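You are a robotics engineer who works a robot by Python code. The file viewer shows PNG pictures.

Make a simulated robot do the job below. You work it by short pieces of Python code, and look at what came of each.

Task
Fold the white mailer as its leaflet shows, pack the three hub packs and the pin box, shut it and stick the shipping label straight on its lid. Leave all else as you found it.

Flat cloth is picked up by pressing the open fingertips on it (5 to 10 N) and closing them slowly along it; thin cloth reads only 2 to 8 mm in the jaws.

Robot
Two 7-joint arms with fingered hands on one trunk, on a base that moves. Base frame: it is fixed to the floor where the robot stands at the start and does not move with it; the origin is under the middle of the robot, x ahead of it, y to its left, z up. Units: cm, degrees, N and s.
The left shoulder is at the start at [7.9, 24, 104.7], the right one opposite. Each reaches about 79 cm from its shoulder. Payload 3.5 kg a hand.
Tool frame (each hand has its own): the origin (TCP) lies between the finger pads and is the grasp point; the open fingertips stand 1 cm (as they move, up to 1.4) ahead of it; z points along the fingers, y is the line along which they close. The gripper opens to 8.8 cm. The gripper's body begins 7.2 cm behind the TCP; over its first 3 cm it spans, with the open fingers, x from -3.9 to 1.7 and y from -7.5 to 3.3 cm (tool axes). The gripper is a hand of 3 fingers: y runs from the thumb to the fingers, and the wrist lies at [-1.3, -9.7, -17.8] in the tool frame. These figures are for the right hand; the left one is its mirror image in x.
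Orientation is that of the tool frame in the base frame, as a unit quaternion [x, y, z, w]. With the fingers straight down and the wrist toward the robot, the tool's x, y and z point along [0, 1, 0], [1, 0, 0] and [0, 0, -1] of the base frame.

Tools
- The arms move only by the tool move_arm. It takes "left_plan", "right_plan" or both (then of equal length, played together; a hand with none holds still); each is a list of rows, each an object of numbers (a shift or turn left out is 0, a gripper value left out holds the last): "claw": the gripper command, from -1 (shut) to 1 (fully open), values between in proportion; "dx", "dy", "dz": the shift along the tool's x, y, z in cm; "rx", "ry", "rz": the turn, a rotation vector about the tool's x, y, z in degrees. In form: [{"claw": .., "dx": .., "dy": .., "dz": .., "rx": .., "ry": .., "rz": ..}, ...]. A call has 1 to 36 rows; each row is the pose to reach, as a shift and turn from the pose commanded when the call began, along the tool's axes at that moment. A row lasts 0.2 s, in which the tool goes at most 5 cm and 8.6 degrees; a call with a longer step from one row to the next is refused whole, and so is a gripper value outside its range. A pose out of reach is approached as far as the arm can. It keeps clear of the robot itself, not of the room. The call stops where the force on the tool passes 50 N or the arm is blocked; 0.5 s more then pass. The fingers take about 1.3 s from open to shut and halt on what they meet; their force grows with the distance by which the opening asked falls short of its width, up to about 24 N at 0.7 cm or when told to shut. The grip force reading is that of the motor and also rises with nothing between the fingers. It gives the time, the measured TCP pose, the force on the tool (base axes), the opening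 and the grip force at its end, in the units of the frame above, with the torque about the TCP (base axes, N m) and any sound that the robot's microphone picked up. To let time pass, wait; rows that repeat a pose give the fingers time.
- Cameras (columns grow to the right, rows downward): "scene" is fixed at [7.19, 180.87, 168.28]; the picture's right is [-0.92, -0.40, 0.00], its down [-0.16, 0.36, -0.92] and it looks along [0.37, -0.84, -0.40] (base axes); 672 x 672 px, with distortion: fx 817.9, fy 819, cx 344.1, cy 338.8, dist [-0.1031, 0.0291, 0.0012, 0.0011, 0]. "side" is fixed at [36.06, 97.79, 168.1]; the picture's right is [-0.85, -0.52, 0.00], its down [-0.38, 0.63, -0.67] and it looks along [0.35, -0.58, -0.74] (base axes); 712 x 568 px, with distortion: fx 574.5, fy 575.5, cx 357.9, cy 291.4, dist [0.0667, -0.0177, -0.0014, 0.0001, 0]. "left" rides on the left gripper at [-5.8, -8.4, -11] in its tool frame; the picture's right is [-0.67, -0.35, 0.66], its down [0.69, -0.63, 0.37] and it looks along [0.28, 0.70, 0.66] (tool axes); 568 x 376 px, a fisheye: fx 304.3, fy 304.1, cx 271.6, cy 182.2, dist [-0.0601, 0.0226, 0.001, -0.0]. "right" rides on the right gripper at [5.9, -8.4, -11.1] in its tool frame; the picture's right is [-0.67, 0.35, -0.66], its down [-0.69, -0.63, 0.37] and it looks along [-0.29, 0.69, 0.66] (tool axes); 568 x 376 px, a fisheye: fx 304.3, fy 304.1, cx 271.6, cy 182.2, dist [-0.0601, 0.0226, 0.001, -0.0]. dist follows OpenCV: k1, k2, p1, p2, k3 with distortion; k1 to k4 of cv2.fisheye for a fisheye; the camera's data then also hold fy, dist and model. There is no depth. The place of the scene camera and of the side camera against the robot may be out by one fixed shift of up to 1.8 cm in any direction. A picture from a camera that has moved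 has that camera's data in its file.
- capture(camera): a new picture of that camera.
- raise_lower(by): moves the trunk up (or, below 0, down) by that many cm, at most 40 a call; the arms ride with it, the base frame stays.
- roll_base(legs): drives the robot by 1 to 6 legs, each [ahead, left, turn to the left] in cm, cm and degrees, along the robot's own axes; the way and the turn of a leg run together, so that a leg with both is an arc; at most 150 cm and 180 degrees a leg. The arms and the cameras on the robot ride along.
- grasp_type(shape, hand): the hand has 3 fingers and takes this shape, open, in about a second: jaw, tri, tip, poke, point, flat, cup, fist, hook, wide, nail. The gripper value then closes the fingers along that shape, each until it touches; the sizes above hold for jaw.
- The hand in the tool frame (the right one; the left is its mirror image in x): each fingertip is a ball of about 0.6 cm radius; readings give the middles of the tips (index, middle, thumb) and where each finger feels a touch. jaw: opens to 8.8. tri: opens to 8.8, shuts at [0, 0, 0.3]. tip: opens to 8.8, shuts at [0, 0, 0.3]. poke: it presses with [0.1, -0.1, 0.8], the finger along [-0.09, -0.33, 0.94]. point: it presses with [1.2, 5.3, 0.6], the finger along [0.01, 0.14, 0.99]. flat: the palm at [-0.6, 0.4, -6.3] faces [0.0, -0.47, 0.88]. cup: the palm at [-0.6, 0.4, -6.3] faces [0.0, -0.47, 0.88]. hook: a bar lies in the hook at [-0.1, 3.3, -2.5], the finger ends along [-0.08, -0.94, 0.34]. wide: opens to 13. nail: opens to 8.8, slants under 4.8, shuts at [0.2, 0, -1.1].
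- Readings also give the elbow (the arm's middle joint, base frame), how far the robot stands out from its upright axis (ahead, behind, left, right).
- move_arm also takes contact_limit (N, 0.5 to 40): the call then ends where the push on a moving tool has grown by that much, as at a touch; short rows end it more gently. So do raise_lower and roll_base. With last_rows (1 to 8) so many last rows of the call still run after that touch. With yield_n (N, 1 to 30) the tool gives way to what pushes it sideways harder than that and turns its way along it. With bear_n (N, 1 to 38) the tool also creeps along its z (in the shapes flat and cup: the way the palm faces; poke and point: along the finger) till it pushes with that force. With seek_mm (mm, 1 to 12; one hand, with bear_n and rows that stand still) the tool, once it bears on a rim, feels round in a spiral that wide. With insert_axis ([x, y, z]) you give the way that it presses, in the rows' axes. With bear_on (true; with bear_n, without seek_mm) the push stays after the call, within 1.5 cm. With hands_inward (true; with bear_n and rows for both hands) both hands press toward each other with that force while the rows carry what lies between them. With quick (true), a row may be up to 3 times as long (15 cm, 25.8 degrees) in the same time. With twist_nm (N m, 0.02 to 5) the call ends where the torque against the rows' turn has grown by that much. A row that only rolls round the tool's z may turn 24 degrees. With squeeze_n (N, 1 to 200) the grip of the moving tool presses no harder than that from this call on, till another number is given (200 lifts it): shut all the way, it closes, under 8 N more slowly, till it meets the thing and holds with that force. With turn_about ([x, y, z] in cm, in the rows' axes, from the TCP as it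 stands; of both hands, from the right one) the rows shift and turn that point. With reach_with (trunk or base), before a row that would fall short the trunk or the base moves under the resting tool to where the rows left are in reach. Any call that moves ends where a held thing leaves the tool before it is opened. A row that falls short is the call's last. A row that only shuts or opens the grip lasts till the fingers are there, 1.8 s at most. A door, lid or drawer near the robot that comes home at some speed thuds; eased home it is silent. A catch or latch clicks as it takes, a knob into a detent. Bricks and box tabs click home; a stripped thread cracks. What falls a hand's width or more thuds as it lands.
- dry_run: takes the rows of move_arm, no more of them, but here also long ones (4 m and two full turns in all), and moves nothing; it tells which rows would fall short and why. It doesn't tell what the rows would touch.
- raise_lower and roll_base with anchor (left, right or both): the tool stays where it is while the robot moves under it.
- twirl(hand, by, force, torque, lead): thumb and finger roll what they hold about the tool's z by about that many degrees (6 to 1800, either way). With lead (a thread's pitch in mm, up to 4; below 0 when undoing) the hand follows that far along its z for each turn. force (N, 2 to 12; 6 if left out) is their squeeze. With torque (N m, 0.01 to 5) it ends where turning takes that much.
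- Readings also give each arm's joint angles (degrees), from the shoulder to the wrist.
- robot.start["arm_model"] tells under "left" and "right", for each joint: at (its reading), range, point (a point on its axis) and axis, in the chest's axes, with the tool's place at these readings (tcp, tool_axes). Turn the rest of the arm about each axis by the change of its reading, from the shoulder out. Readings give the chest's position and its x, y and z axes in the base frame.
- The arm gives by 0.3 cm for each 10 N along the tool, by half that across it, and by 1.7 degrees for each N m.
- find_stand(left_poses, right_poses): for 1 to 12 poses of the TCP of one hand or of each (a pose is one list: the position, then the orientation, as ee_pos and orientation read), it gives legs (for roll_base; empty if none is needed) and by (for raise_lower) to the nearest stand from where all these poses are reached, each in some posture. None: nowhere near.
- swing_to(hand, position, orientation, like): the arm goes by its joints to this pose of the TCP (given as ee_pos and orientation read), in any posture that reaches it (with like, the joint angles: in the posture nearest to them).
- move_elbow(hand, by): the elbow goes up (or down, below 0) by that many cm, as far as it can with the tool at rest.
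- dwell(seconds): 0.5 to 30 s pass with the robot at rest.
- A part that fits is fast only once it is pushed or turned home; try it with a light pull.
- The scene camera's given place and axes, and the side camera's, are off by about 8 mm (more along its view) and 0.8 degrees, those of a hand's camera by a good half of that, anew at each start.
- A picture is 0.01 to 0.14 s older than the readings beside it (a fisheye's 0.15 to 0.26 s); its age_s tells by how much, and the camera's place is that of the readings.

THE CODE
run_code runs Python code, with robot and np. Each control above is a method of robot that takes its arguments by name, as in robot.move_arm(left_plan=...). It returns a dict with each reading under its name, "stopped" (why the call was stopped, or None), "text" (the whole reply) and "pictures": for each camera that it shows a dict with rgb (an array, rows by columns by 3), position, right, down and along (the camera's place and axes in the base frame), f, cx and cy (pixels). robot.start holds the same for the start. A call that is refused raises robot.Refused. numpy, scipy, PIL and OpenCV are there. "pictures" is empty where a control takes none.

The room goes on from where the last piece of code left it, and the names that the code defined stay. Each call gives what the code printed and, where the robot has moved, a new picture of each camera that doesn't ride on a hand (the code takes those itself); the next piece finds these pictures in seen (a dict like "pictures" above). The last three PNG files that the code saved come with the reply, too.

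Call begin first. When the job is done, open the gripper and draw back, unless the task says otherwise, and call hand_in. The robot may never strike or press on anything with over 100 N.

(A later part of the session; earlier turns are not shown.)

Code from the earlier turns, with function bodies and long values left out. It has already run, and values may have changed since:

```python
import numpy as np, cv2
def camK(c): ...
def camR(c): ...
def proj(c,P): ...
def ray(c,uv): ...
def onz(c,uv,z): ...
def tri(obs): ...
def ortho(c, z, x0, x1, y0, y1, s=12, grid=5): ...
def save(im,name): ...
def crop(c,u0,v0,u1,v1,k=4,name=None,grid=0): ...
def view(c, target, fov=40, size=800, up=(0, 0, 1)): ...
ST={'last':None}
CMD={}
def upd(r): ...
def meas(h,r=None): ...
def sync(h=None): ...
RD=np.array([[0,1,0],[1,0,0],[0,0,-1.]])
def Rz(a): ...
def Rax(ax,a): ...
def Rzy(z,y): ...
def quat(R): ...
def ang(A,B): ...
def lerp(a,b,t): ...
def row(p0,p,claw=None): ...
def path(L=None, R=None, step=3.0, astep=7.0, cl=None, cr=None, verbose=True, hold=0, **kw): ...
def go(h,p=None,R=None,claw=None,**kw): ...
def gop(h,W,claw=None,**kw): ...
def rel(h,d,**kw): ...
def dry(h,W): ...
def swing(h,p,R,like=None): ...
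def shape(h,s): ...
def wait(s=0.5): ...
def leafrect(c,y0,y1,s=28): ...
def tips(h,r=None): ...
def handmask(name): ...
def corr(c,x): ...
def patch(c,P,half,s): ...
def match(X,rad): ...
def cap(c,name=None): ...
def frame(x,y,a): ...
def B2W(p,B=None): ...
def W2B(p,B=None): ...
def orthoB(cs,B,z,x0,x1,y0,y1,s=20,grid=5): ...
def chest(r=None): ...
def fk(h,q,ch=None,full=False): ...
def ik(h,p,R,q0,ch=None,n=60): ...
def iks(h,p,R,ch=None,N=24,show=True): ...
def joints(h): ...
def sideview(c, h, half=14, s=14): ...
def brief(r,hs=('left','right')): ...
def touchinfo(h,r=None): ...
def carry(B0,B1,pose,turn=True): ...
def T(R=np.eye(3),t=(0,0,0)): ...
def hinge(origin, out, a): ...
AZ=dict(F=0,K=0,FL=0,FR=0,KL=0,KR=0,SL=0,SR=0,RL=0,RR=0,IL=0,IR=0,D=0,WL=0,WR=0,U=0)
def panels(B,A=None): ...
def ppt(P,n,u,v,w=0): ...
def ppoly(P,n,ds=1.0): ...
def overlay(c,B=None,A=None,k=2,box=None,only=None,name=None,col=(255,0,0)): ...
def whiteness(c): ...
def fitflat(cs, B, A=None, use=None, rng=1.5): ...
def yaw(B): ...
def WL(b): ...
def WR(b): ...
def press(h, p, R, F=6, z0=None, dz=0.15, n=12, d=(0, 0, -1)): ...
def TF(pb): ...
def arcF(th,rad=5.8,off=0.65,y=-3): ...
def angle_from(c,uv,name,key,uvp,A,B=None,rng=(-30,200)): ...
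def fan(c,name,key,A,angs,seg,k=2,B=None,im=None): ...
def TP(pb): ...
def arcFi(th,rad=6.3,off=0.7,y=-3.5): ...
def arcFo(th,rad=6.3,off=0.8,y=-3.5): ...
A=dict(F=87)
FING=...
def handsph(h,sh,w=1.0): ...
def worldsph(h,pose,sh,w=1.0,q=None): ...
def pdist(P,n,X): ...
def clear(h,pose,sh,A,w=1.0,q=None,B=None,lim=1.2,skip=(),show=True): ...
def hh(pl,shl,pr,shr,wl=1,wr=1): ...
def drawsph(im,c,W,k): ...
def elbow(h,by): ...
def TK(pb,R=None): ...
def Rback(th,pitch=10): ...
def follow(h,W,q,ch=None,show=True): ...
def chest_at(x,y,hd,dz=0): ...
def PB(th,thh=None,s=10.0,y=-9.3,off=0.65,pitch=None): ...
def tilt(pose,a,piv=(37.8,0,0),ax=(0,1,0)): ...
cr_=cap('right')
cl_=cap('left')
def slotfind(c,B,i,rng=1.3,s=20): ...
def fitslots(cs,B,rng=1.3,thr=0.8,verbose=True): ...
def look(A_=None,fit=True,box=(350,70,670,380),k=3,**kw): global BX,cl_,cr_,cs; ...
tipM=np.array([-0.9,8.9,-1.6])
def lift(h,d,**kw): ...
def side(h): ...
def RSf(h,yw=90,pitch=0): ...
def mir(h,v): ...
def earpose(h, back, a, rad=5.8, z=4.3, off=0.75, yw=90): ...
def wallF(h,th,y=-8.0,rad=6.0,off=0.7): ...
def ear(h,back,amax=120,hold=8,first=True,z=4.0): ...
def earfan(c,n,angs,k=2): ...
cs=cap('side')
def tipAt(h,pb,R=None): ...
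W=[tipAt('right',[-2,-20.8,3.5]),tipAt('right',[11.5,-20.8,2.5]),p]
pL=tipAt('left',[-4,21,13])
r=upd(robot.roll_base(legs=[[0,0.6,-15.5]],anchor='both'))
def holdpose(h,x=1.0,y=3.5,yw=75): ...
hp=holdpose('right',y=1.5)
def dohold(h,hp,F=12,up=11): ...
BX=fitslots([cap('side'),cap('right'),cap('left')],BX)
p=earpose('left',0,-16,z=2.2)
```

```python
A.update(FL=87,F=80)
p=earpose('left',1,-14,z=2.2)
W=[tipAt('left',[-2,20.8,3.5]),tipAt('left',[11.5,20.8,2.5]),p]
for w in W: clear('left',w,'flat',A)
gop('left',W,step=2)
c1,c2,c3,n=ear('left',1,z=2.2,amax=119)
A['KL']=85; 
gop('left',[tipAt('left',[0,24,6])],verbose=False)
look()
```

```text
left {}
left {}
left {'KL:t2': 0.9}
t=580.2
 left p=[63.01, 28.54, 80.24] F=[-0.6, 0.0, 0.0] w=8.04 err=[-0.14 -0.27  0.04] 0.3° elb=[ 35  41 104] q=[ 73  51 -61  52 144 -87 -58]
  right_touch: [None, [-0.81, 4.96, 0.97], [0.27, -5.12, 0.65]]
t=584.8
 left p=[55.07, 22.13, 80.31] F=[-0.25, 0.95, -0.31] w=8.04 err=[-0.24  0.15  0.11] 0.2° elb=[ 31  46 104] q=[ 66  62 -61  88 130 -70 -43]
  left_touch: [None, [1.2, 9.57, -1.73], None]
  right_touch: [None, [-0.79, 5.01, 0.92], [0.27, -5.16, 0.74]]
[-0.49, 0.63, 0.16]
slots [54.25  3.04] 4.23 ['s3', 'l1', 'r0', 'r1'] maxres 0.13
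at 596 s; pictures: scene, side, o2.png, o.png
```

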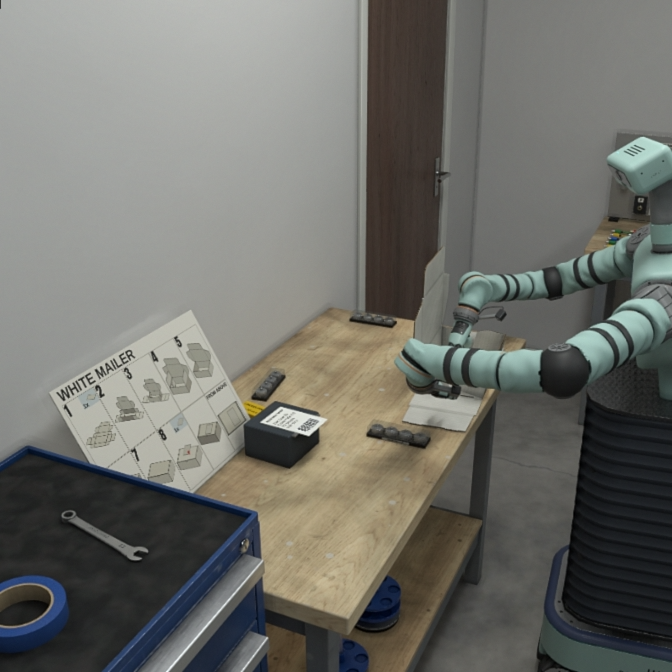

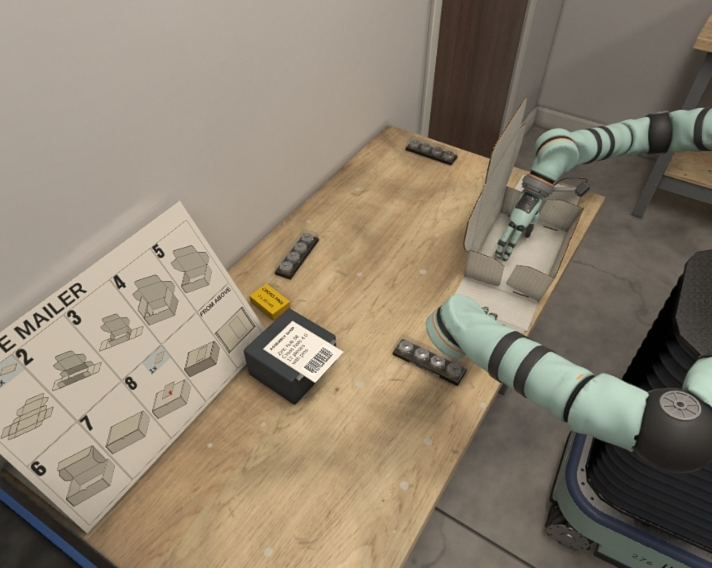

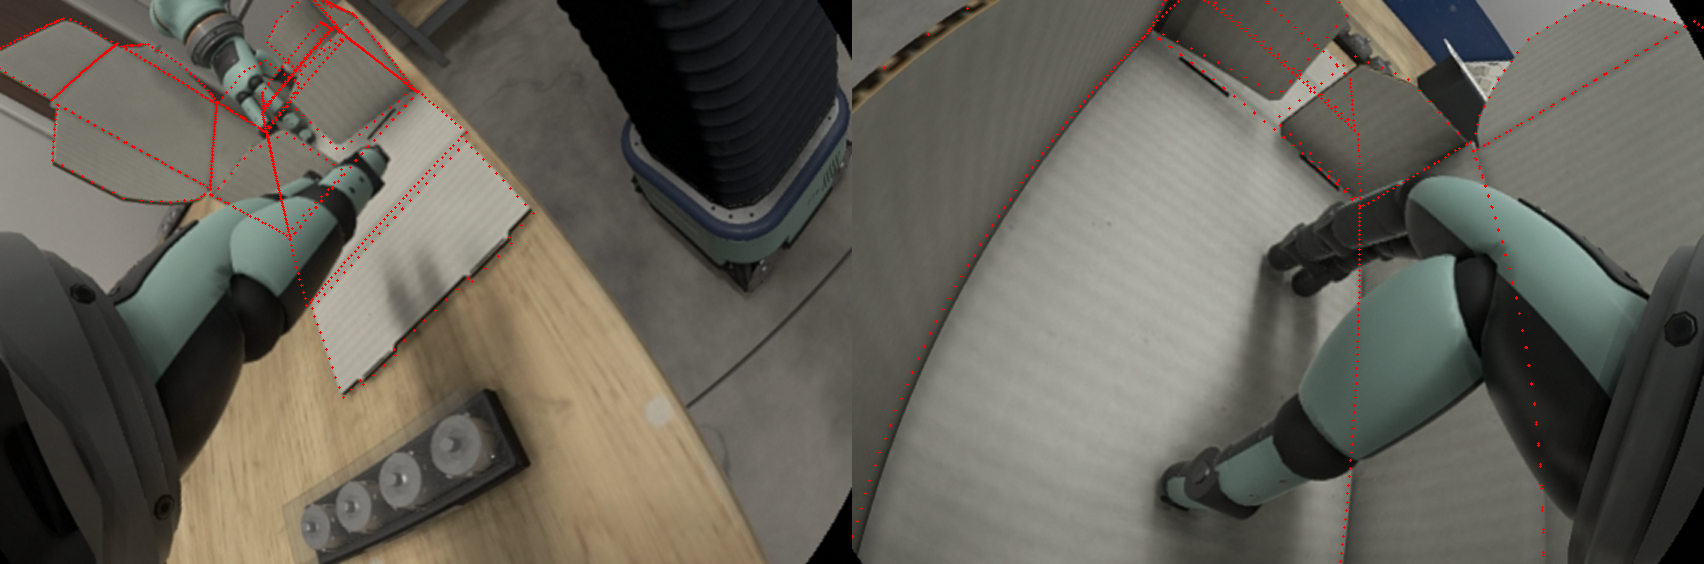

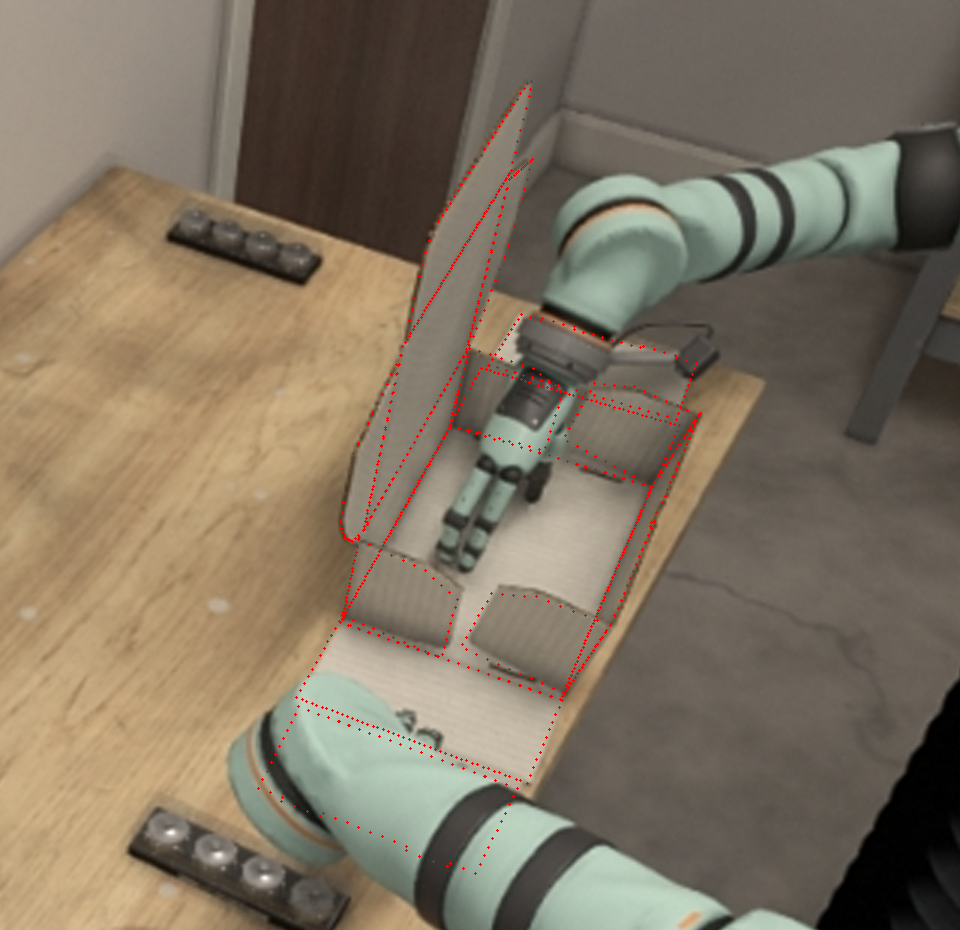

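```python
BX=frame(54.24,3.02,4.35)
p=wallF('left',64,y=8)
W=[tipAt('left',[-12,22,8]),p]
for w in W: clear('left',w,'flat',A)
gop('left',W,step=2)
for th in (82,90,93,96,99):
    r=gop('left',[wallF('left',th,y=8)],step=0.8,hold=4,verbose=False); print(th,r['left_mean force'])
    if r['left_mean force'][0]<-3.5: break
c1=cap('right'); r=wait(25); print(r['left_mean force'])
gop('left',[wallF('left',70,y=8)],step=1,hold=2)
c2=cap('right')
save(np.hstack([fan(c1,'F','F',{},[88,91,94,97],[(7.8,-11),(7.8,11)],k=1.5),fan(c2,'F','F',{},[81,84,87,90],[(7.8,-11),(7.8,11)],k=1.5)]),'o.png')
```

```text
left {}
left {'F:m1': 1.1, 'F:m2': 1.1}
t=601.3
 left p=[40.97, 18.96, 83.68] F=[-0.5, 0.0, 0.6] w=8.04 err=[-0.16 -0.01  0.  ] 0.2° elb=[ 24  50 107] q=[ 57  78 -58 126 115 -58 -23]
  right_touch: [None, [-0.86, 5.07, 0.97], [0.26, -5.25, 0.68]]
82 [-0.13, 0.47, 0.03]
90 [-0.32, 0.11, 0.13]
93 [-0.59, -0.28, -0.21]
96 [-1.94, 0.19, 0.73]
99 [-4.52, 0.92, 0.75]
[-4.19, 0.35, 0.56]
t=634.9
 left p=[41.72, 18.97, 84.07] F=[0.24, -0.19, -0.02] w=8.04 err=[ 0.04 -0.04  0.08] 0.3° elb=[ 24  51 107] q=[ 59  78 -59 125 117 -58 -24]
  right_touch: [None, [-0.77, 5.05, 0.97], [0.46, -5.19, 0.7]]
at 635 s; pictures: scene, side, o.png
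```

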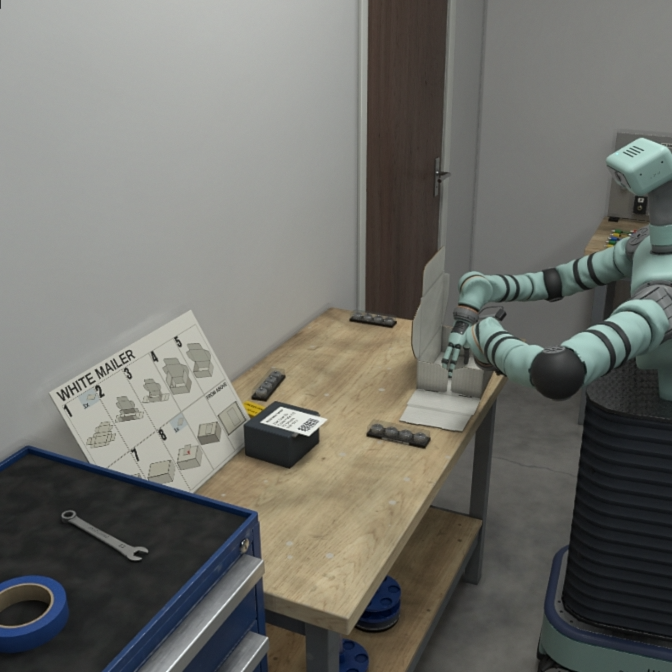

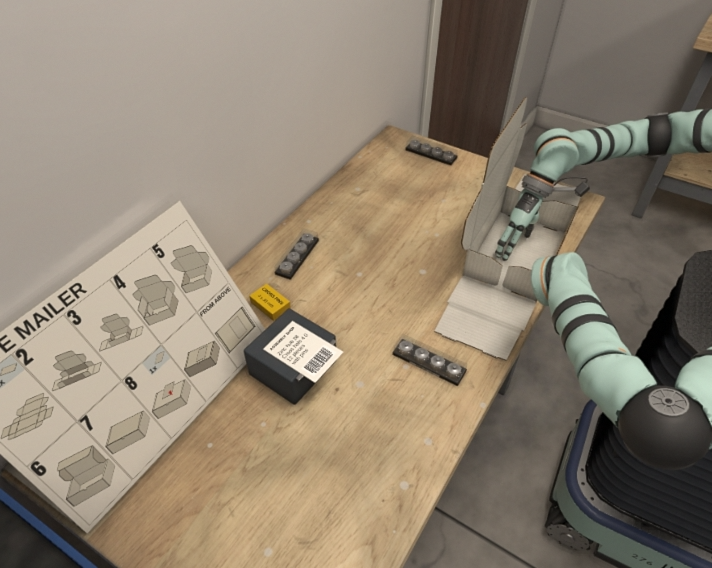

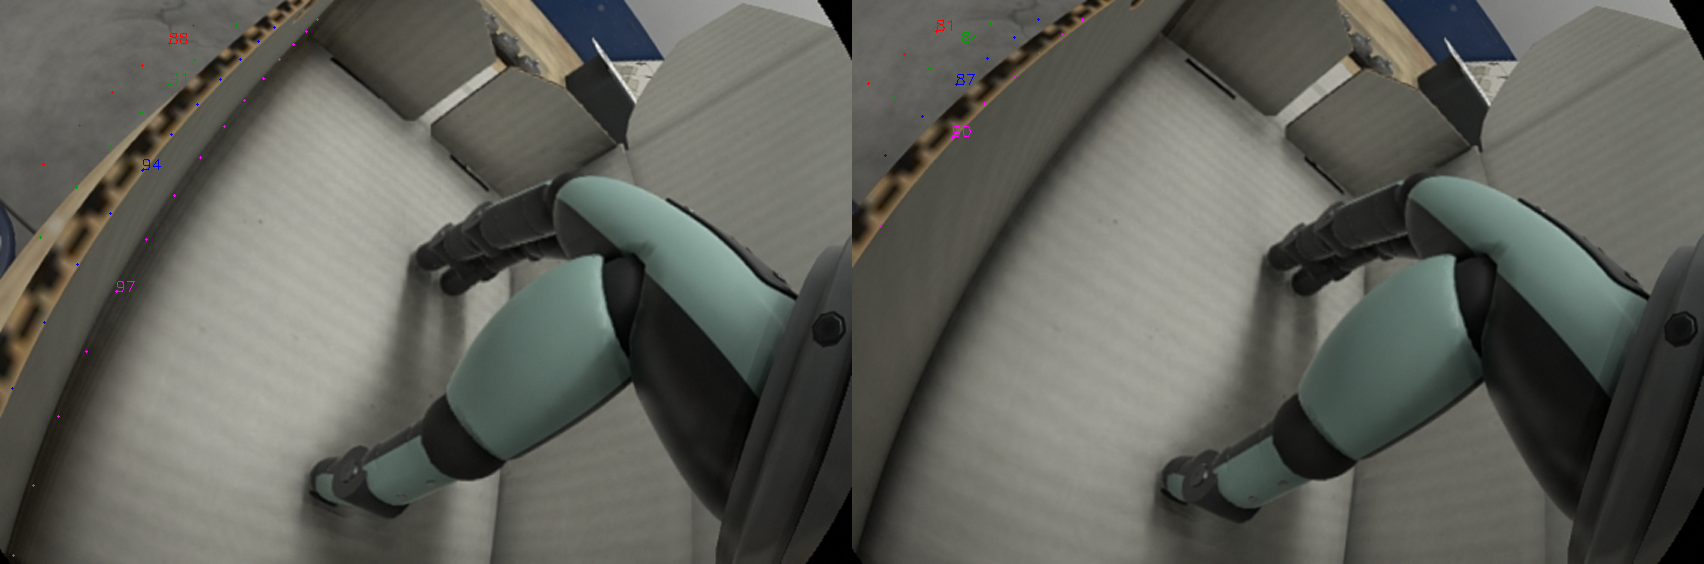

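```python
A['F']=88
BX=fitslots([cap('side'),cap('right')],BX)
gop('left',[tipAt('left',[-12,22,8]),tipAt('left',[-4.5,31,6])],step=2.5)
lift('right',[0,0,12])
gop('right',[(B2W([-4,-14,16]),None),(B2W([-5,-29,20]),BX[1]@Rz(70)@RD)],step=2.5)
Rt_=BX[1]@Rz(50)@RD; pt=B2W([-5,-29,20])
q,e,pts=ik('right',pt,Rt_,[70,85,-60,110,125,-75,0]); print(q.round(),e,pts[3])
swing('right',pt,Rt_,like=q)
Rw=BX[1]@Rax([0,1,0],-2)@RD; pw=B2W([-7.95,2.8,5.8])
follow('right',[(B2W([-8,-12,14]),BX[1]@Rz(20)@RD),(pw+[0,0,6],Rw),(pw,Rw),tilt((pw,Rw),17,piv=(7.7,0,0))],joints('right'));
```

```text
too few slots ['r1']
t=640.0
 left p=[45.58, 42.5, 84.58] F=[0.0, -0.1, -0.2] w=8.04 err=[-0.25  0.1   0.13] 0.3° elb=[ 18  52 111] q=[ 49  90 -52  88 156 -82 -68]
  right_touch: [None, [-0.8, 4.88, 0.9], [0.43, -5.11, 0.72]]
t=644.4
 right p=[51.57, -26.27, 100.04] F=[1.0, 0.1, -0.3] w=8.02 err=[ 0.12  0.01 -0.01] 0.1° elb=[ 28 -51 108] q=[ 44  80 -10 110 -98  96 120]
[ 64. 102. -44. 119. 131. -62.   2.] 3.496387899774286e-14 [ 23.81010456 -52.06103735 117.4115111 ]
t=648.4
 right p=[51.44, -26.35, 100.04] F=[-0.6, 0.3, -0.4] w=8.02 err=[0. 0. 0.] 0.0° elb=[ 23 -52 118] q=[ 58 100 -40 119 129 -62   2]
 joints [58.0, 99.7, -39.8, 118.8, 128.7, -62.0, 1.8] elbow [23.48, -52.15, 117.6]
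   [ 77.  66. -60. 139.  83. -95. 100.] err 0.0 mg 5 elb [ 38. -43. 111.]
   [ 102.   31.  -84.  120.   91. -114.  150.] err 0.0 mg 22 elb [ 45. -24. 115.]
   [  94.   28.  -88.  117.   81. -113.  150.] err 0.0 mg 22 elb [ 45. -23. 110.]
   [ 101.   32.  -82.  106.  100. -100.  127.] err 0.0 mg 38 elb [ 45. -25. 114.]
at 648 s; pictures: scene, side
```

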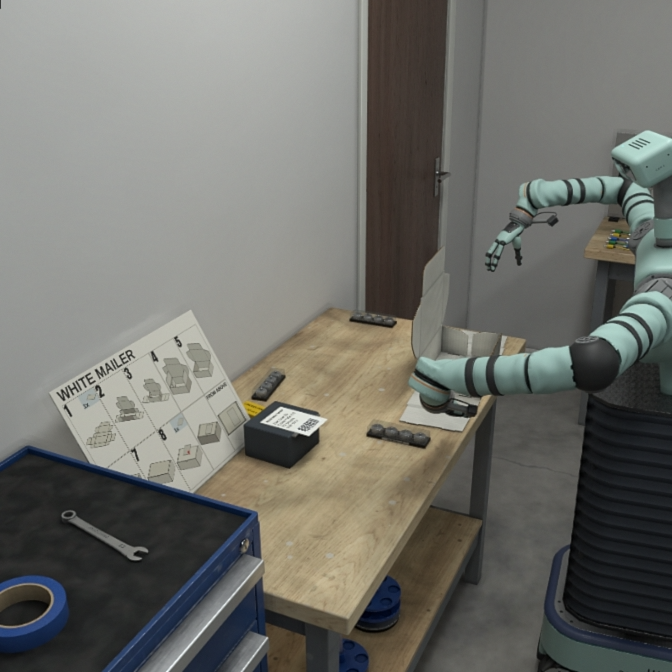

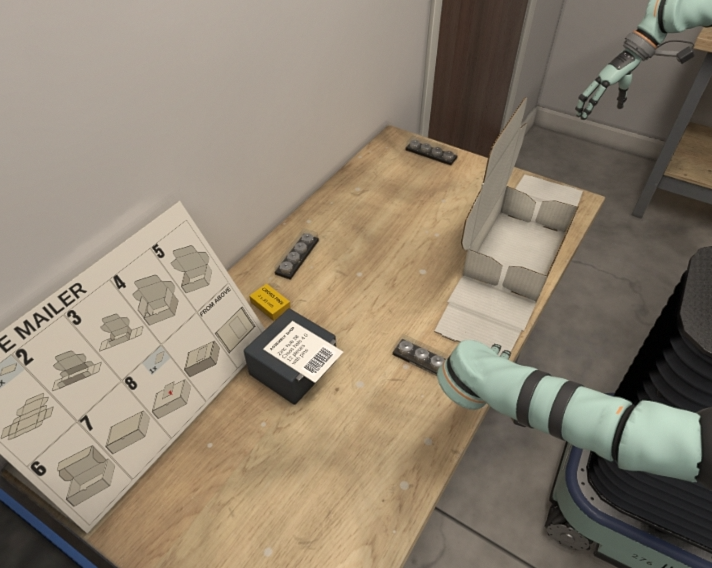

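```python
lib7=r'''
from scipy.optimize import least_squares
from matplotlib.path import Path as MPath
''' 
try:
    exec(lib7); print('mpl ok')
except Exception as e: print(e)
lib7=r'''
from scipy.optimize import least_squares
def inpoly(pl,Q):
    pl=np.array(pl); x,y=Q[:,0],Q[:,1]; ins=np.zeros(len(Q),bool)
    for (x0,y0),(x1,y1) in zip(pl,np.roll(pl,-1,0)):
        if y0==y1: continue
        ins^=((y0>y)!=(y1>y))&(x<(x1-x0)*(y-y0)/(y1-y0)+x0)
    return ins
def robotsph():
    r=ST['last']; o=[]
    for h in ('left','right'):
        sh=r[h+'_shape']; w=np.clip(r[h+'_width']/8.8,0,1)
        if sh not in FING: sh='jaw'
        W,_=worldsph(h,meas(h),sh,w,joints(h)); o.append(W)
        pts=fk(h,joints(h),None,True)[2]; o.append(np.array([np.r_[pts[1]*(1-t)+pts[3]*t,5.2] for t in np.linspace(0,1,7)]))
    return np.vstack(o)
def visible(c,P,X,own,sph):
    o=c['position']; D=X-o; L=np.linalg.norm(D,axis=1); vis=np.ones(len(X),bool)
    for n,(M,pl) in P.items():
        ol=(o-M[:3,3])@M[:3,:3]; dl=D@M[:3,:3]; t=-ol[2]/(dl[:,2]+1e-12)
        hit=(t>0)&(t*L<L-0.7)&(own!=n)
        if hit.any(): vis&=~(hit&inpoly(pl,(ol+dl*t[:,None])[:,:2]))
    U=D/L[:,None]; S=sph[np.linalg.norm(sph[:,:3]-o,axis=1)>sph[:,3]+1.0]; V=S[:,:3]-o; t=U@V.T
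    d2=(V*V).sum(1)[None]-t*t
    vis&=~((d2<(S[:,3]*1.1+0.25)[None]**2)&(t>0)&(t<L[:,None])).any(1)
    uv=proj(c,X); H,W=c['rgb'].shape[:2]
    vis&=(uv[:,0]>8)&(uv[:,0]<W-8)&(uv[:,1]>8)&(uv[:,1]<H-8)
    if c['model']=='fisheye':
        vis&=np.hypot(uv[:,0]-c['cx'],uv[:,1]-c['cy'])<300
        vis&=~((uv[:,0]<135)&(uv[:,1]>140)) if c['name']=='left' else ~((uv[:,0]>440)&(uv[:,1]>140))
    return vis
def edgepts(P,use):
    nm=[];loc=[];tan=[]
    for n in use:
        pl=np.array(P[n][1],float)
        for a,b in zip(pl,np.roll(pl,-1,0)):
            l=np.linalg.norm(b-a)
            if l<1.5 or (n!='B' and a[0]==0 and b[0]==0): continue
            for t in (np.arange(int(l/0.7))+.5)/int(l/0.7): nm.append(n); loc.append(a+(b-a)*t); tan.append((b-a)/l)
    return np.array(nm),np.array(loc),np.array(tan)
def place(P,nm,loc):
    X=np.zeros((len(nm),3))
    for n in set(nm):
        M=P[n][0]; k=nm==n; X[k]=loc[k]@M[:3,:2].T+M[:3,3]
    return X
def fitedges(cs,B,A,free=(),use=None,pose=True,rngs=(1.2,0.6,0.35),sph=None,verbose=True):
    A=dict(AZ,**A); sph=robotsph() if sph is None else sph
    labs=[cv2.GaussianBlur(cv2.cvtColor(c['rgb'],cv2.COLOR_RGB2LAB).astype(np.float32)*[1,2,3],(0,0),0.7).astype(np.float32) for c in cs]
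    for rg in rngs:
        P=panels(B,A); nm,loc,tan=edgepts(P,use or list(P)); X=place(P,nm,loc); X2=place(P,nm,loc+tan*0.2); O=[]
        for c,lab in zip(cs,labs):
            k=np.where(visible(c,P,X,nm,sph))[0]
            if not len(k): continue
            uv=proj(c,X[k]); t=proj(c,X2[k])-uv; t/=np.linalg.norm(t,axis=1)[:,None]+1e-9; nr=np.c_[-t[:,1],t[:,0]]
            sc=c['f']/np.linalg.norm(X[k]-c['position'],axis=1); s=np.linspace(-1,1,41); R=np.maximum(rg*sc,2.0)
            G=(uv[:,None]+nr[:,None]*(s[None,:,None]*R[:,None,None])).astype(np.float32); g=0
            for dt in (-1.5,0,1.5):
                a=G+(nr*0.7+t*dt)[:,None].astype(np.float32); b=G+(-nr*0.7+t*dt)[:,None].astype(np.float32)
                g=g+cv2.remap(lab,a[...,0],a[...,1],cv2.INTER_LINEAR)-cv2.remap(lab,b[...,0],b[...,1],cv2.INTER_LINEAR)
            g=np.linalg.norm(g,axis=-1)/3*np.exp(-0.5*s*s)[None]; gm=g.max(1); w=np.clip(g-0.5*gm[:,None],0,None)*(abs(s[None]-s[g.argmax(1)][:,None])*rg<0.35)
            d=(w*s).sum(1)/(w.sum(1)+1e-9)*R; ok=gm>7
            O.append((c,k[ok],(uv+nr*d[:,None])[ok],nr[ok],sc[ok]))
        def unpack(p):
            Bn=(B2W([p[0],p[1],0],B),B[1]@Rz(p[2])) if pose else B
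            return Bn,dict(A,**{f:A[f]+p[3+i] for i,f in enumerate(free)})
        def res(p):
            Xn=place(panels(*unpack(p)),nm,loc)
            return np.concatenate([((proj(c,Xn[k])-q)*nr).sum(1)/sc/0.12 for c,k,q,nr,sc in O]+[p/np.r_[1,1,3,[15]*len(free)]])
        s=least_squares(res,np.zeros(3+len(free)),loss='cauchy',max_nfev=12,diff_step=None); B,A=unpack(s.x)
    if verbose: print('edges',B[0][:2].round(2),round(yaw(B),2),{f:round(A[f],1) for f in free},'n',[len(o[1]) for o in O],'res %.2f'%(np.median(abs(s.fun))*0.12))
    return B,A
def look(free=(),fit=True,box=(400,70,670,380),k=3,A_=None,use=None,pose=True,rngs=(1.2,0.6,0.35),show=2):
    global cr_,cl_,cs,BX,A
    cr_=cap('right'); cl_=cap('left'); cs=cap('side')
    if A_: A=dict(A,**A_)
    if fit: BX,A=fitedges([cs,cl_,cr_],BX,A,free,use,pose,rngs)
    sph=robotsph()
    def ov(c,k):
        P=panels(BX,A); im=cv2.resize(c['rgb'],None,fx=k,fy=k,interpolation=cv2.INTER_CUBIC); nm,loc,tan=edgepts(P,list(P)); X=place(P,nm,loc)
        for q in proj(c,X[visible(c,P,X,nm,sph)]): cv2.circle(im,(int((q[0]+.5)*k),int((q[1]+.5)*k)),1,(255,0,0),-1)
        return im
    if show>=1: save(np.hstack([ov(cl_,1.5),ov(cr_,1.5)]),'o2.png')
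    if show>=2: save(ov(cs,k)[box[1]*k:box[3]*k,box[0]*k:box[2]*k],'o.png')
'''
open('lib7.py','w').write(lib7); exec(lib7)
go('right',B2W([-6,-10,17]),BX[1]@Rz(45)@RD,claw=-0.2,verbose=False)
go('right',pw+[0,0,7],Rw)
look(free=('F','K','FL','FR','KL','KR','D'))
```

```text
No module named 'matplotlib'
t=652.3
 right p=[46.13, 5.4, 92.57] F=[0.0, -0.1, 0.1] w=3.5 err=[ 0.03  0.19 -0.28] 0.5° elb=[ 45 -24 115] q=[ 102   31  -81  120   93 -118  150]
edges [54.28  3.04] 3.39 {'F': np.float64(86.9), 'K': np.float64(90.8), 'FL': np.float64(93.9), 'FR': np.float64(91.3), 'KL': np.float64(94.6), 'KR': np.float64(93.9), 'D': np.float64(-0.6)} n [497, 370, 281] res 0.09
at 652 s; pictures: scene, side, o2.png, o.png
```

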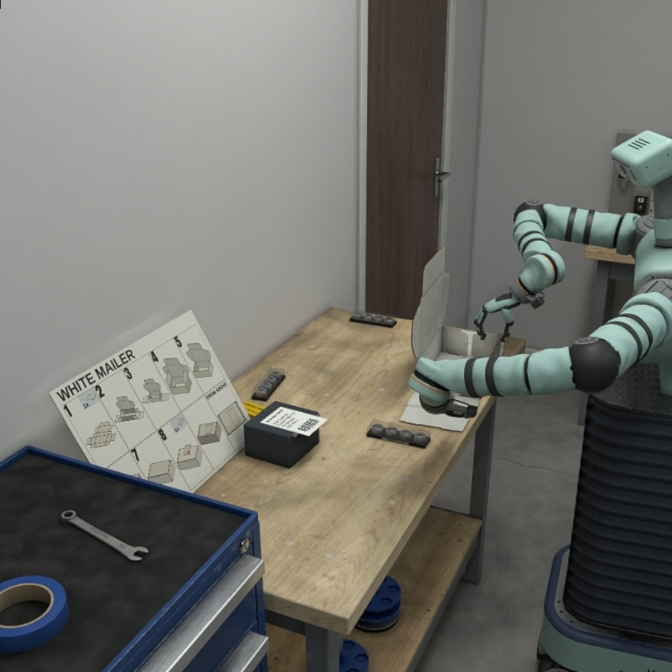

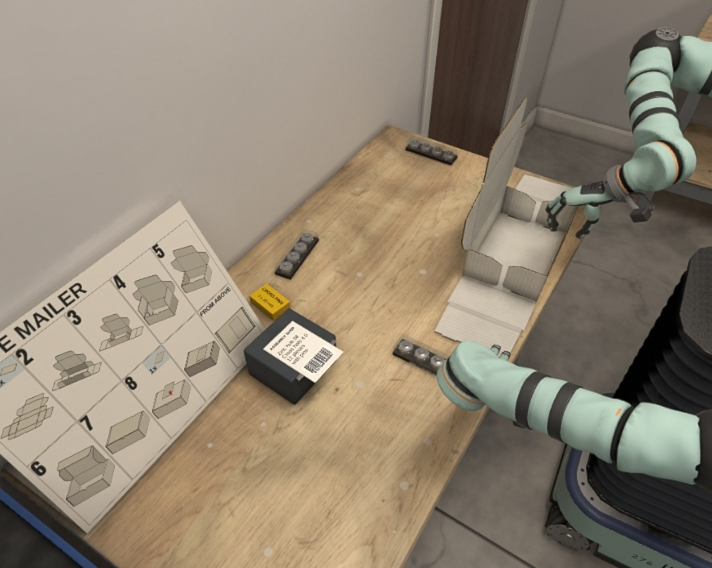

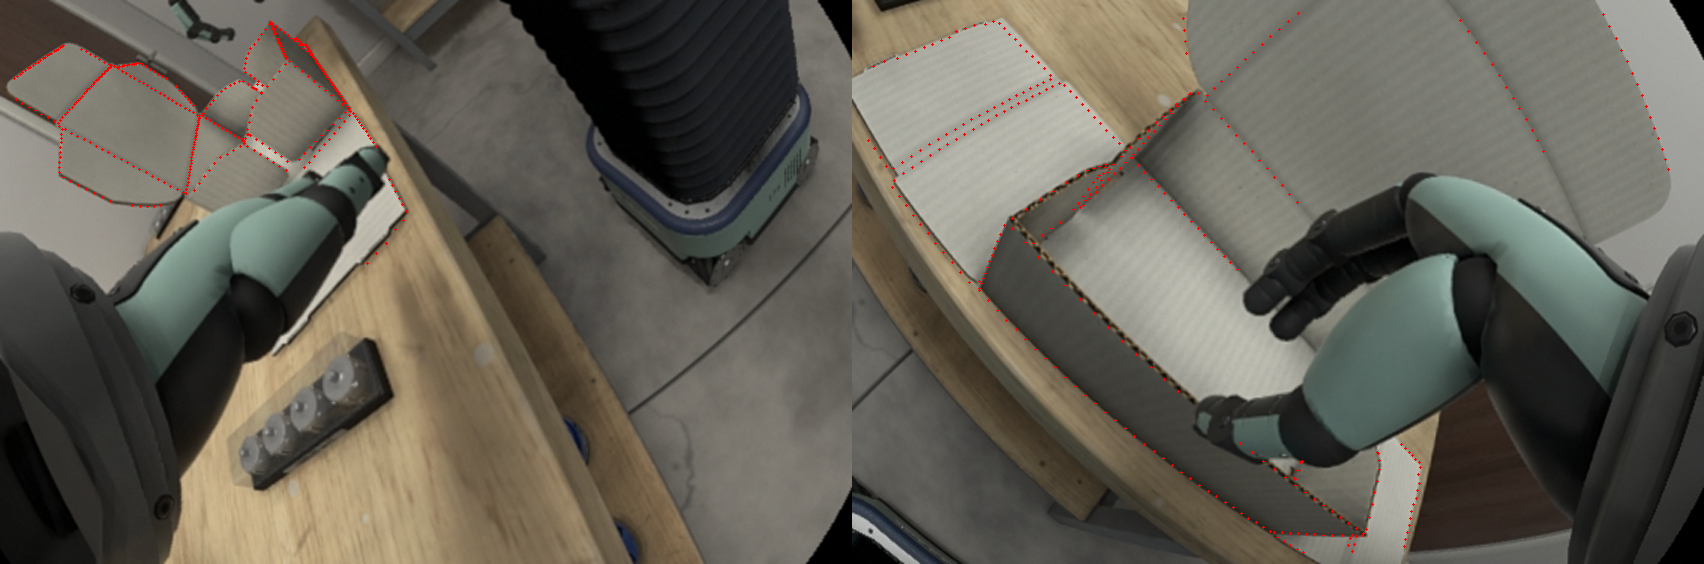

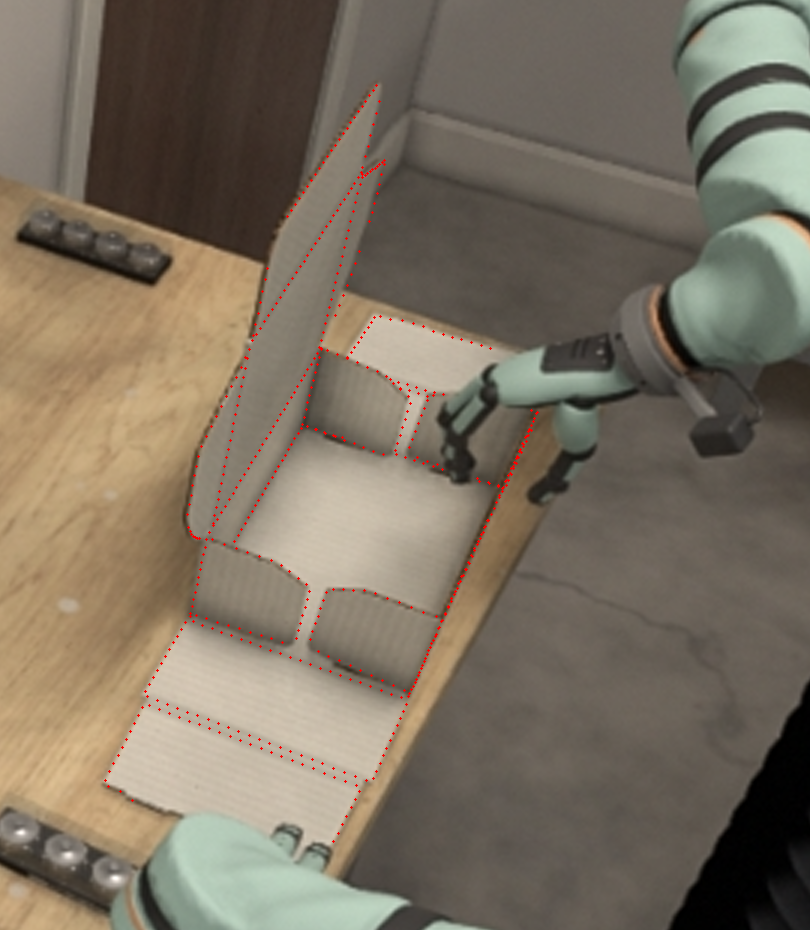

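```python
Rw=BX[1]@Rax([0,1,0],-3)@RD; pw=B2W([-8.0,2.8,5.8])
go('right',pw,Rw,step=1.5,verbose=False)
r=go('right',claw=-1,hold=2,squeeze_n=10)
g0=CMD['right']
clear('right',tilt(g0,16,piv=(7.7,0,0)),'jaw',A,w=0,B=BX,skip=('F',))
r=gop('right',[tilt(g0,a,piv=(7.7,0,0)) for a in (4,8,12,16)],step=1,hold=2)
RLf=RSf('left',90,-8)
gop('left',[tipAt('left',[-4.5,30,2.5],RLf),tipAt('left',[-4.5,30,0.95],RLf)],step=1.5,hold=1)
cl_=cap('left','l.png'); cs=cap('side'); crop(cs,400,70,670,380,3,'o.png');
```

```text
t=656.2
 right p=[46.14, 5.16, 85.72] F=[0.16, 0.08, 0.12] w=0.1 err=[ 0.01 -0.21 -0.13] 0.4° elb=[ 45 -23 109] q=[  93   27  -87  118   81 -117  152]
  right_touch: [[0.69, -0.23, 0.36], [-0.88, -0.24, 0.28], [0.01, -0.47, 0.23]]
right {}
t=658.3
 right p=[48.34, 5.55, 90.0] F=[0.1, 0.08, -0.69] w=0.0 err=[0.   0.05 0.05] 0.5° elb=[ 45 -25 112] q=[  96   31  -76  107   98 -109  133]
  right_touch: [[0.41, -0.16, 0.28], [-0.98, -0.22, 0.28], [-0.11, -0.56, 0.08]]
t=660.8
 left p=[46.63, 41.16, 78.25] F=[-0.2, -1.1, 0.0] w=8.04 err=[ 0.02 -0.09  0.07] 0.2° elb=[ 20  51 104] q=[ 40  76 -45  76 156 -86 -75]
  right_touch: [[0.59, -0.25, 0.27], [-1.03, -0.18, 0.29], [0.02, -0.54, 0.22]]
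at 661 s; pictures: scene, side, l.png, o.png
```

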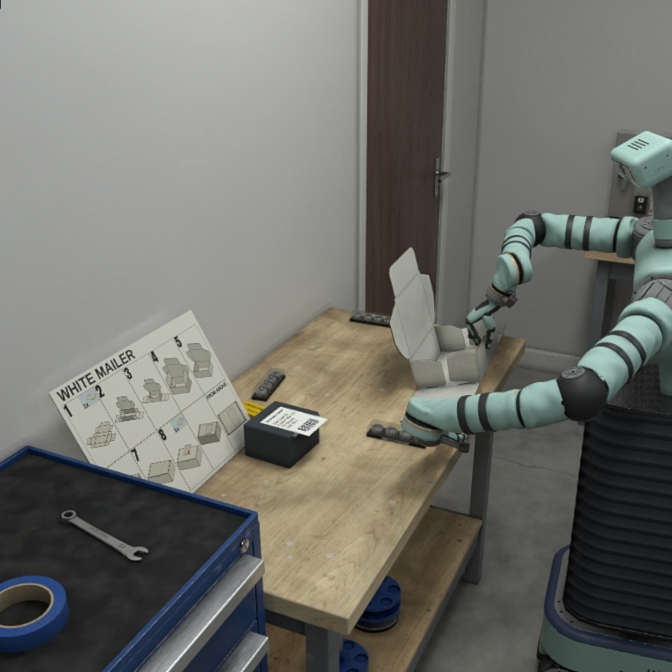

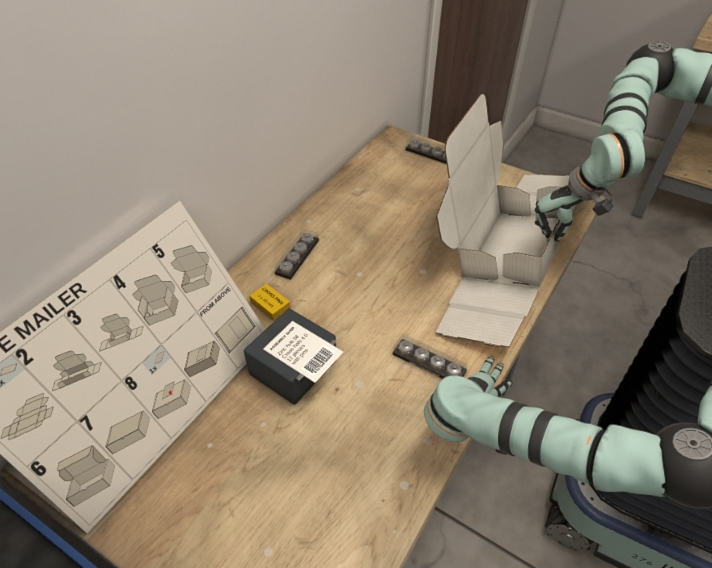

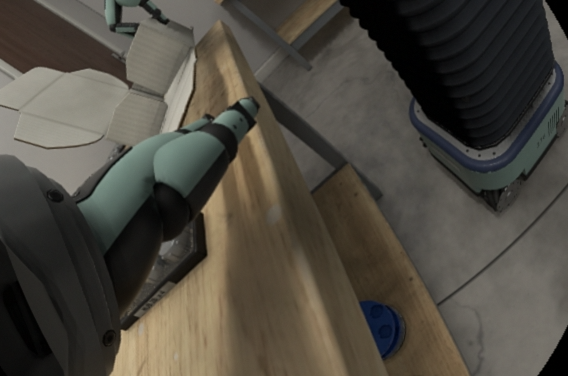

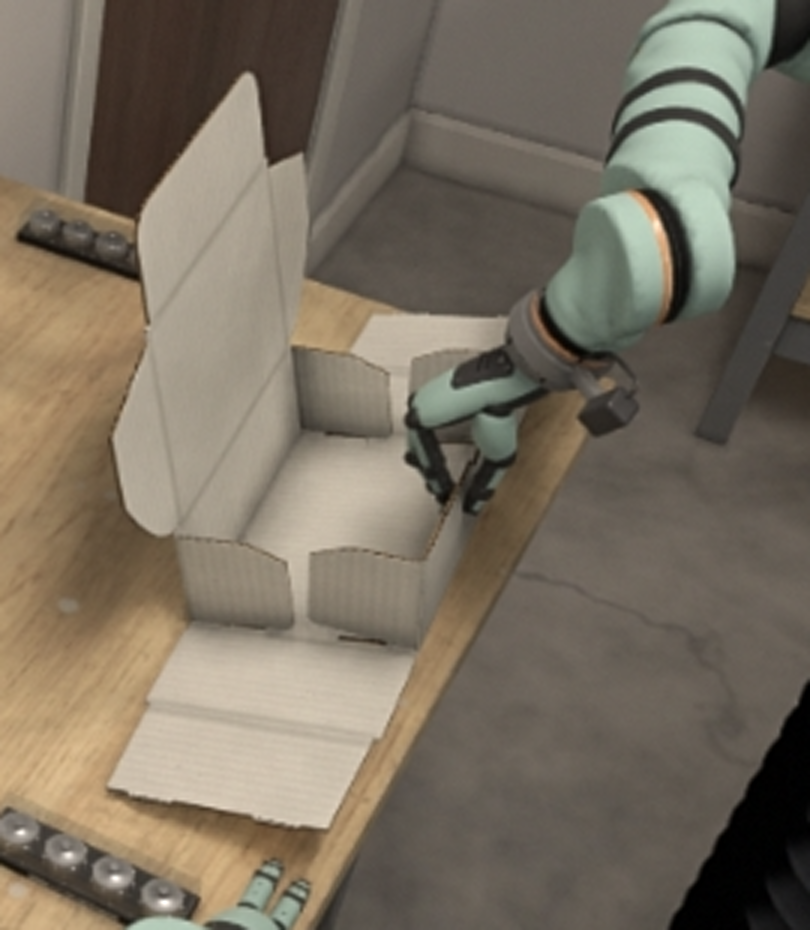

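```python
r=gop('left',[tipAt('left',[-4.3,25.8,0.95],RLf)],step=1,hold=1)
r=gop('right',[tilt(g0,a,piv=(7.7,0,0)) for a in (12,8,4,0.5)],step=1,hold=2)
go('right',claw=-0.2,hold=2,verbose=False,squeeze_n=200)
lift('right',[0,0,6])
hp=(B2W([0.5,-3.5,1.0]),BX[1]@Rz(65)@RD@Rax([1,0,0],-1.8))
clear('right',hp,'jaw',dict(A,SL=90,RL=45,IL=45),w=.85,skip=('B','table'),lim=2.5)
gop('right',[(hp[0]+[-1,0,12],hp[1])],claw=0.7,verbose=False); go('right',hp[0]+[0,0,2.5],hp[1],step=2,verbose=False)
r=press('right',hp[0]+[0,0,0.6],hp[1],F=13,dz=0.2); print(W2B(tips('right')).round(1).tolist())
look(free=('F','K','FL','KL','SL','IL'),A_=dict(SL=7,IL=2))
```

```text
t=662.4
 left p=[46.95, 37.08, 78.32] F=[-0.2, 0.0, 0.3] w=8.04 err=[-0.11  0.01  0.14] 0.2° elb=[ 20  51 104] q=[ 40  75 -45  83 151 -80 -70]
  right_touch: [[0.53, -0.24, 0.29], [-0.93, -0.19, 0.26], [0.06, -0.55, 0.17]]
t=664.9
 right p=[46.22, 5.36, 85.83] F=[-0.23, -0.39, 0.19] w=0.0 err=[ 0.04 -0.01 -0.16] 0.2° elb=[ 45 -23 110] q=[  94   27  -87  118   82 -116  152]
  left_touch: [None, [0.87, 7.01, -4.67], None]
  right_touch: [[0.52, -0.19, 0.3], [-0.98, -0.26, 0.37], [0.0, -0.42, 0.18]]
right {}
t=677.1
 right p=[55.0, -0.4, 81.18] F=[0.67, -0.21, 14.8] w=7.13 err=[0.01 0.02 0.53] 0.6° elb=[ 40 -36 102] q=[ 69  45 -66  99  84 -56  17]
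  left_touch: [None, [0.92, 7.27, -4.18], None]
  right_touch: [None, [-0.75, 4.12, 0.95], [0.37, -4.91, 0.77]]
[[1.8, 0.6, 0.8], [3.0, -0.2, 1.0], [-1.3, -7.4, 0.8]]
edges [54.17  3.14] 3.89 {'F': np.float64(83.9), 'K': np.float64(91.2), 'FL': np.float64(96.3), 'KL': np.float64(95.1), 'SL': np.float64(9.5), 'IL': np.float64(8.3)} n [434, 317, 99] res 0.10
at 677 s; pictures: scene, side, o2.png, o.png
```

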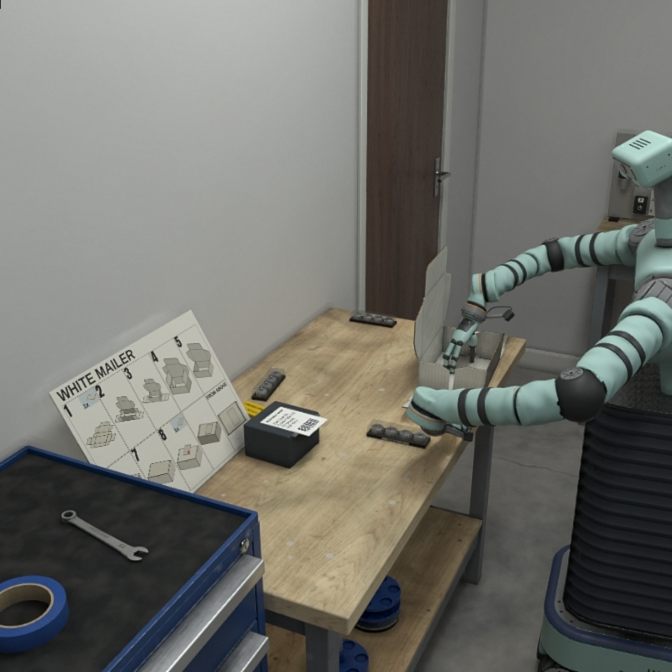

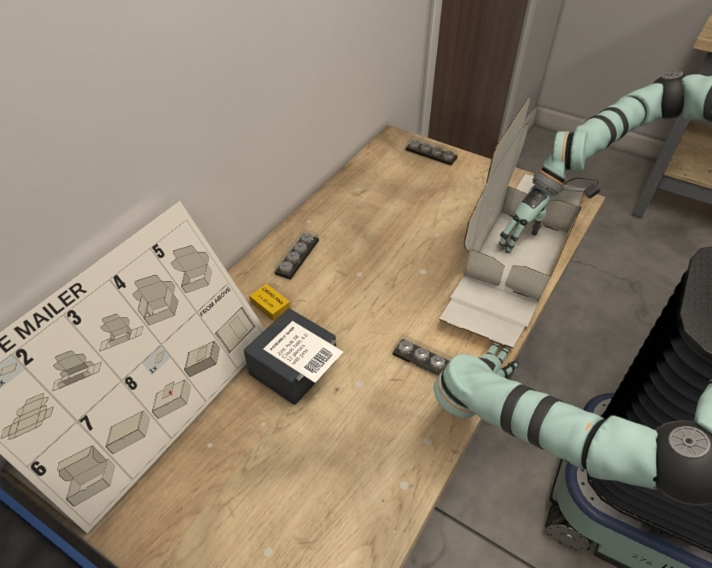

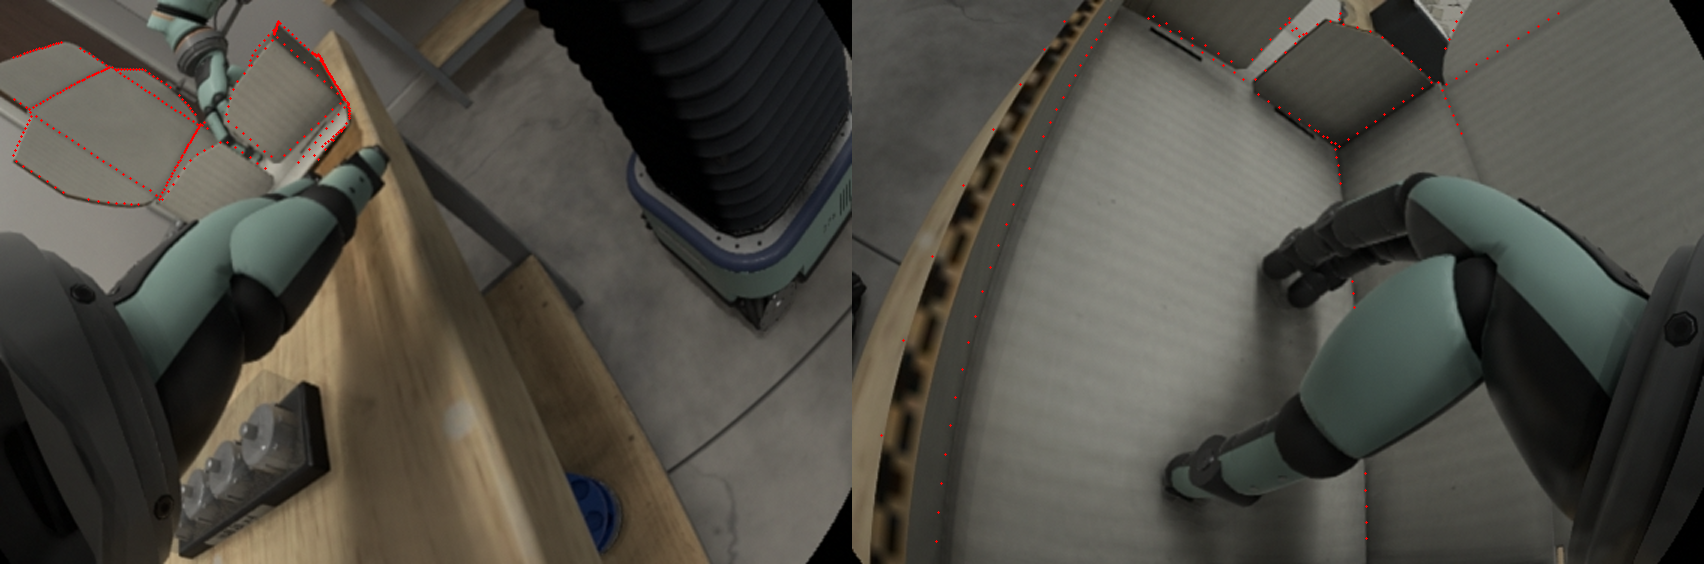

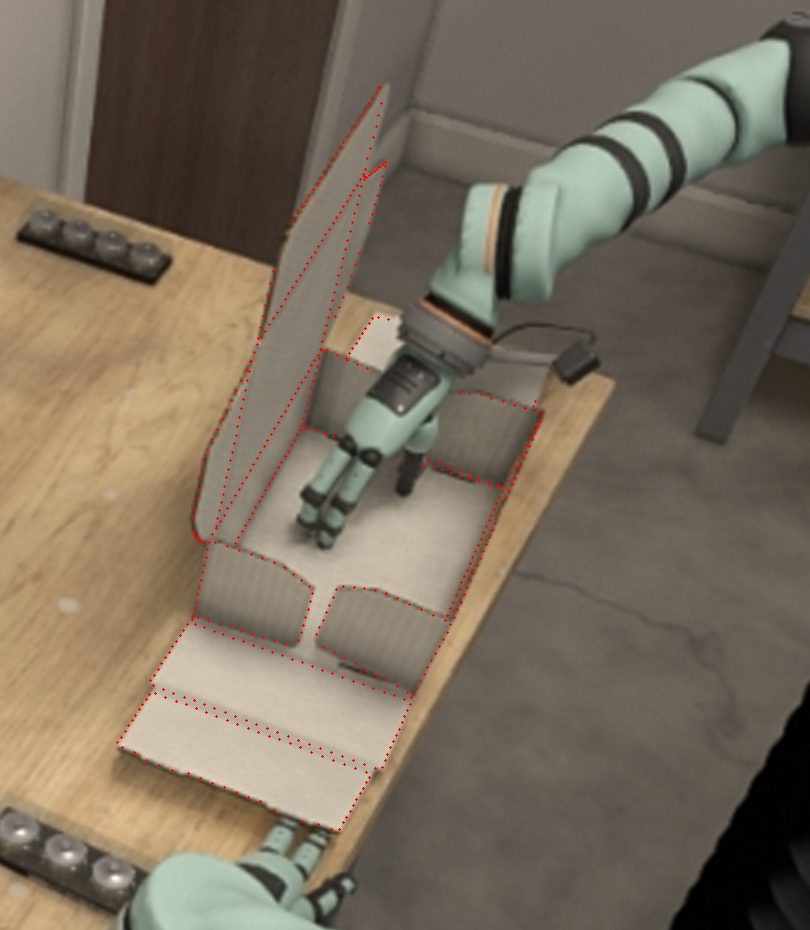

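```python
def sidetip(h,S,phi,x=-1.0,r=5.7,off=0.75):
    u=lambda a:np.array([np.cos(np.radians(a)),np.sin(np.radians(a))]); n=lambda a:np.array([-np.sin(np.radians(a)),np.cos(np.radians(a))])
    q=np.array([11.84,0.14])+7.9*u(S)+0.68*u(S+phi/2)+r*u(S+phi)-off*n(S+phi)
    return np.array([x,side(h)*q[0],q[1]])
W=[tipAt('left',sidetip('left',S,ph,x=x),RLf) for S,ph,x in [(10,5,-4),(18,12,-3),(28,18,-2),(38,24,-1),(46,26,-1)]]
r=gop('left',W,step=1.2,hold=8)
look(free=('SL','IL','K'),A_=dict(SL=46,RL=12,IL=12),show=1,rngs=(2,1,.5))
p=CMD['left'][0]
gop('left',[(p+BX[1]@[0,8,-3],RLf),(p+BX[1]@[0,9,8],RLf)],step=2,verbose=False)
look(free=('SL','IL','K','D','WL'),A_=dict(SL=20,RL=2,IL=2),rngs=(2,1,.5))
```

```text
t=681.8
 left p=[50.33, 31.77, 88.92] F=[-0.13, 0.77, -0.44] w=8.04 err=[-0.07  0.07  0.1 ] 0.2° elb=[ 23  51 108] q=[ 54  77 -47  90 152 -83 -53]
  left_touch: [None, [0.93, 9.61, -1.65], None]
  right_touch: [None, [-0.8, 4.17, 0.97], [0.3, -4.85, 0.74]]
edges [54.13  2.95] 3.73 {'SL': np.float64(44.8), 'IL': np.float64(16.2), 'K': np.float64(91.1)} n [338, 215, 112] res 0.11
edges [54.14  2.88] 3.63 {'SL': np.float64(13.7), 'IL': np.float64(26.3), 'K': np.float64(90.4), 'D': np.float64(0.8), 'WL': np.float64(2.0)} n [325, 310, 101] res 0.11
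at 684 s; pictures: scene, side, o2.png, o.png
```

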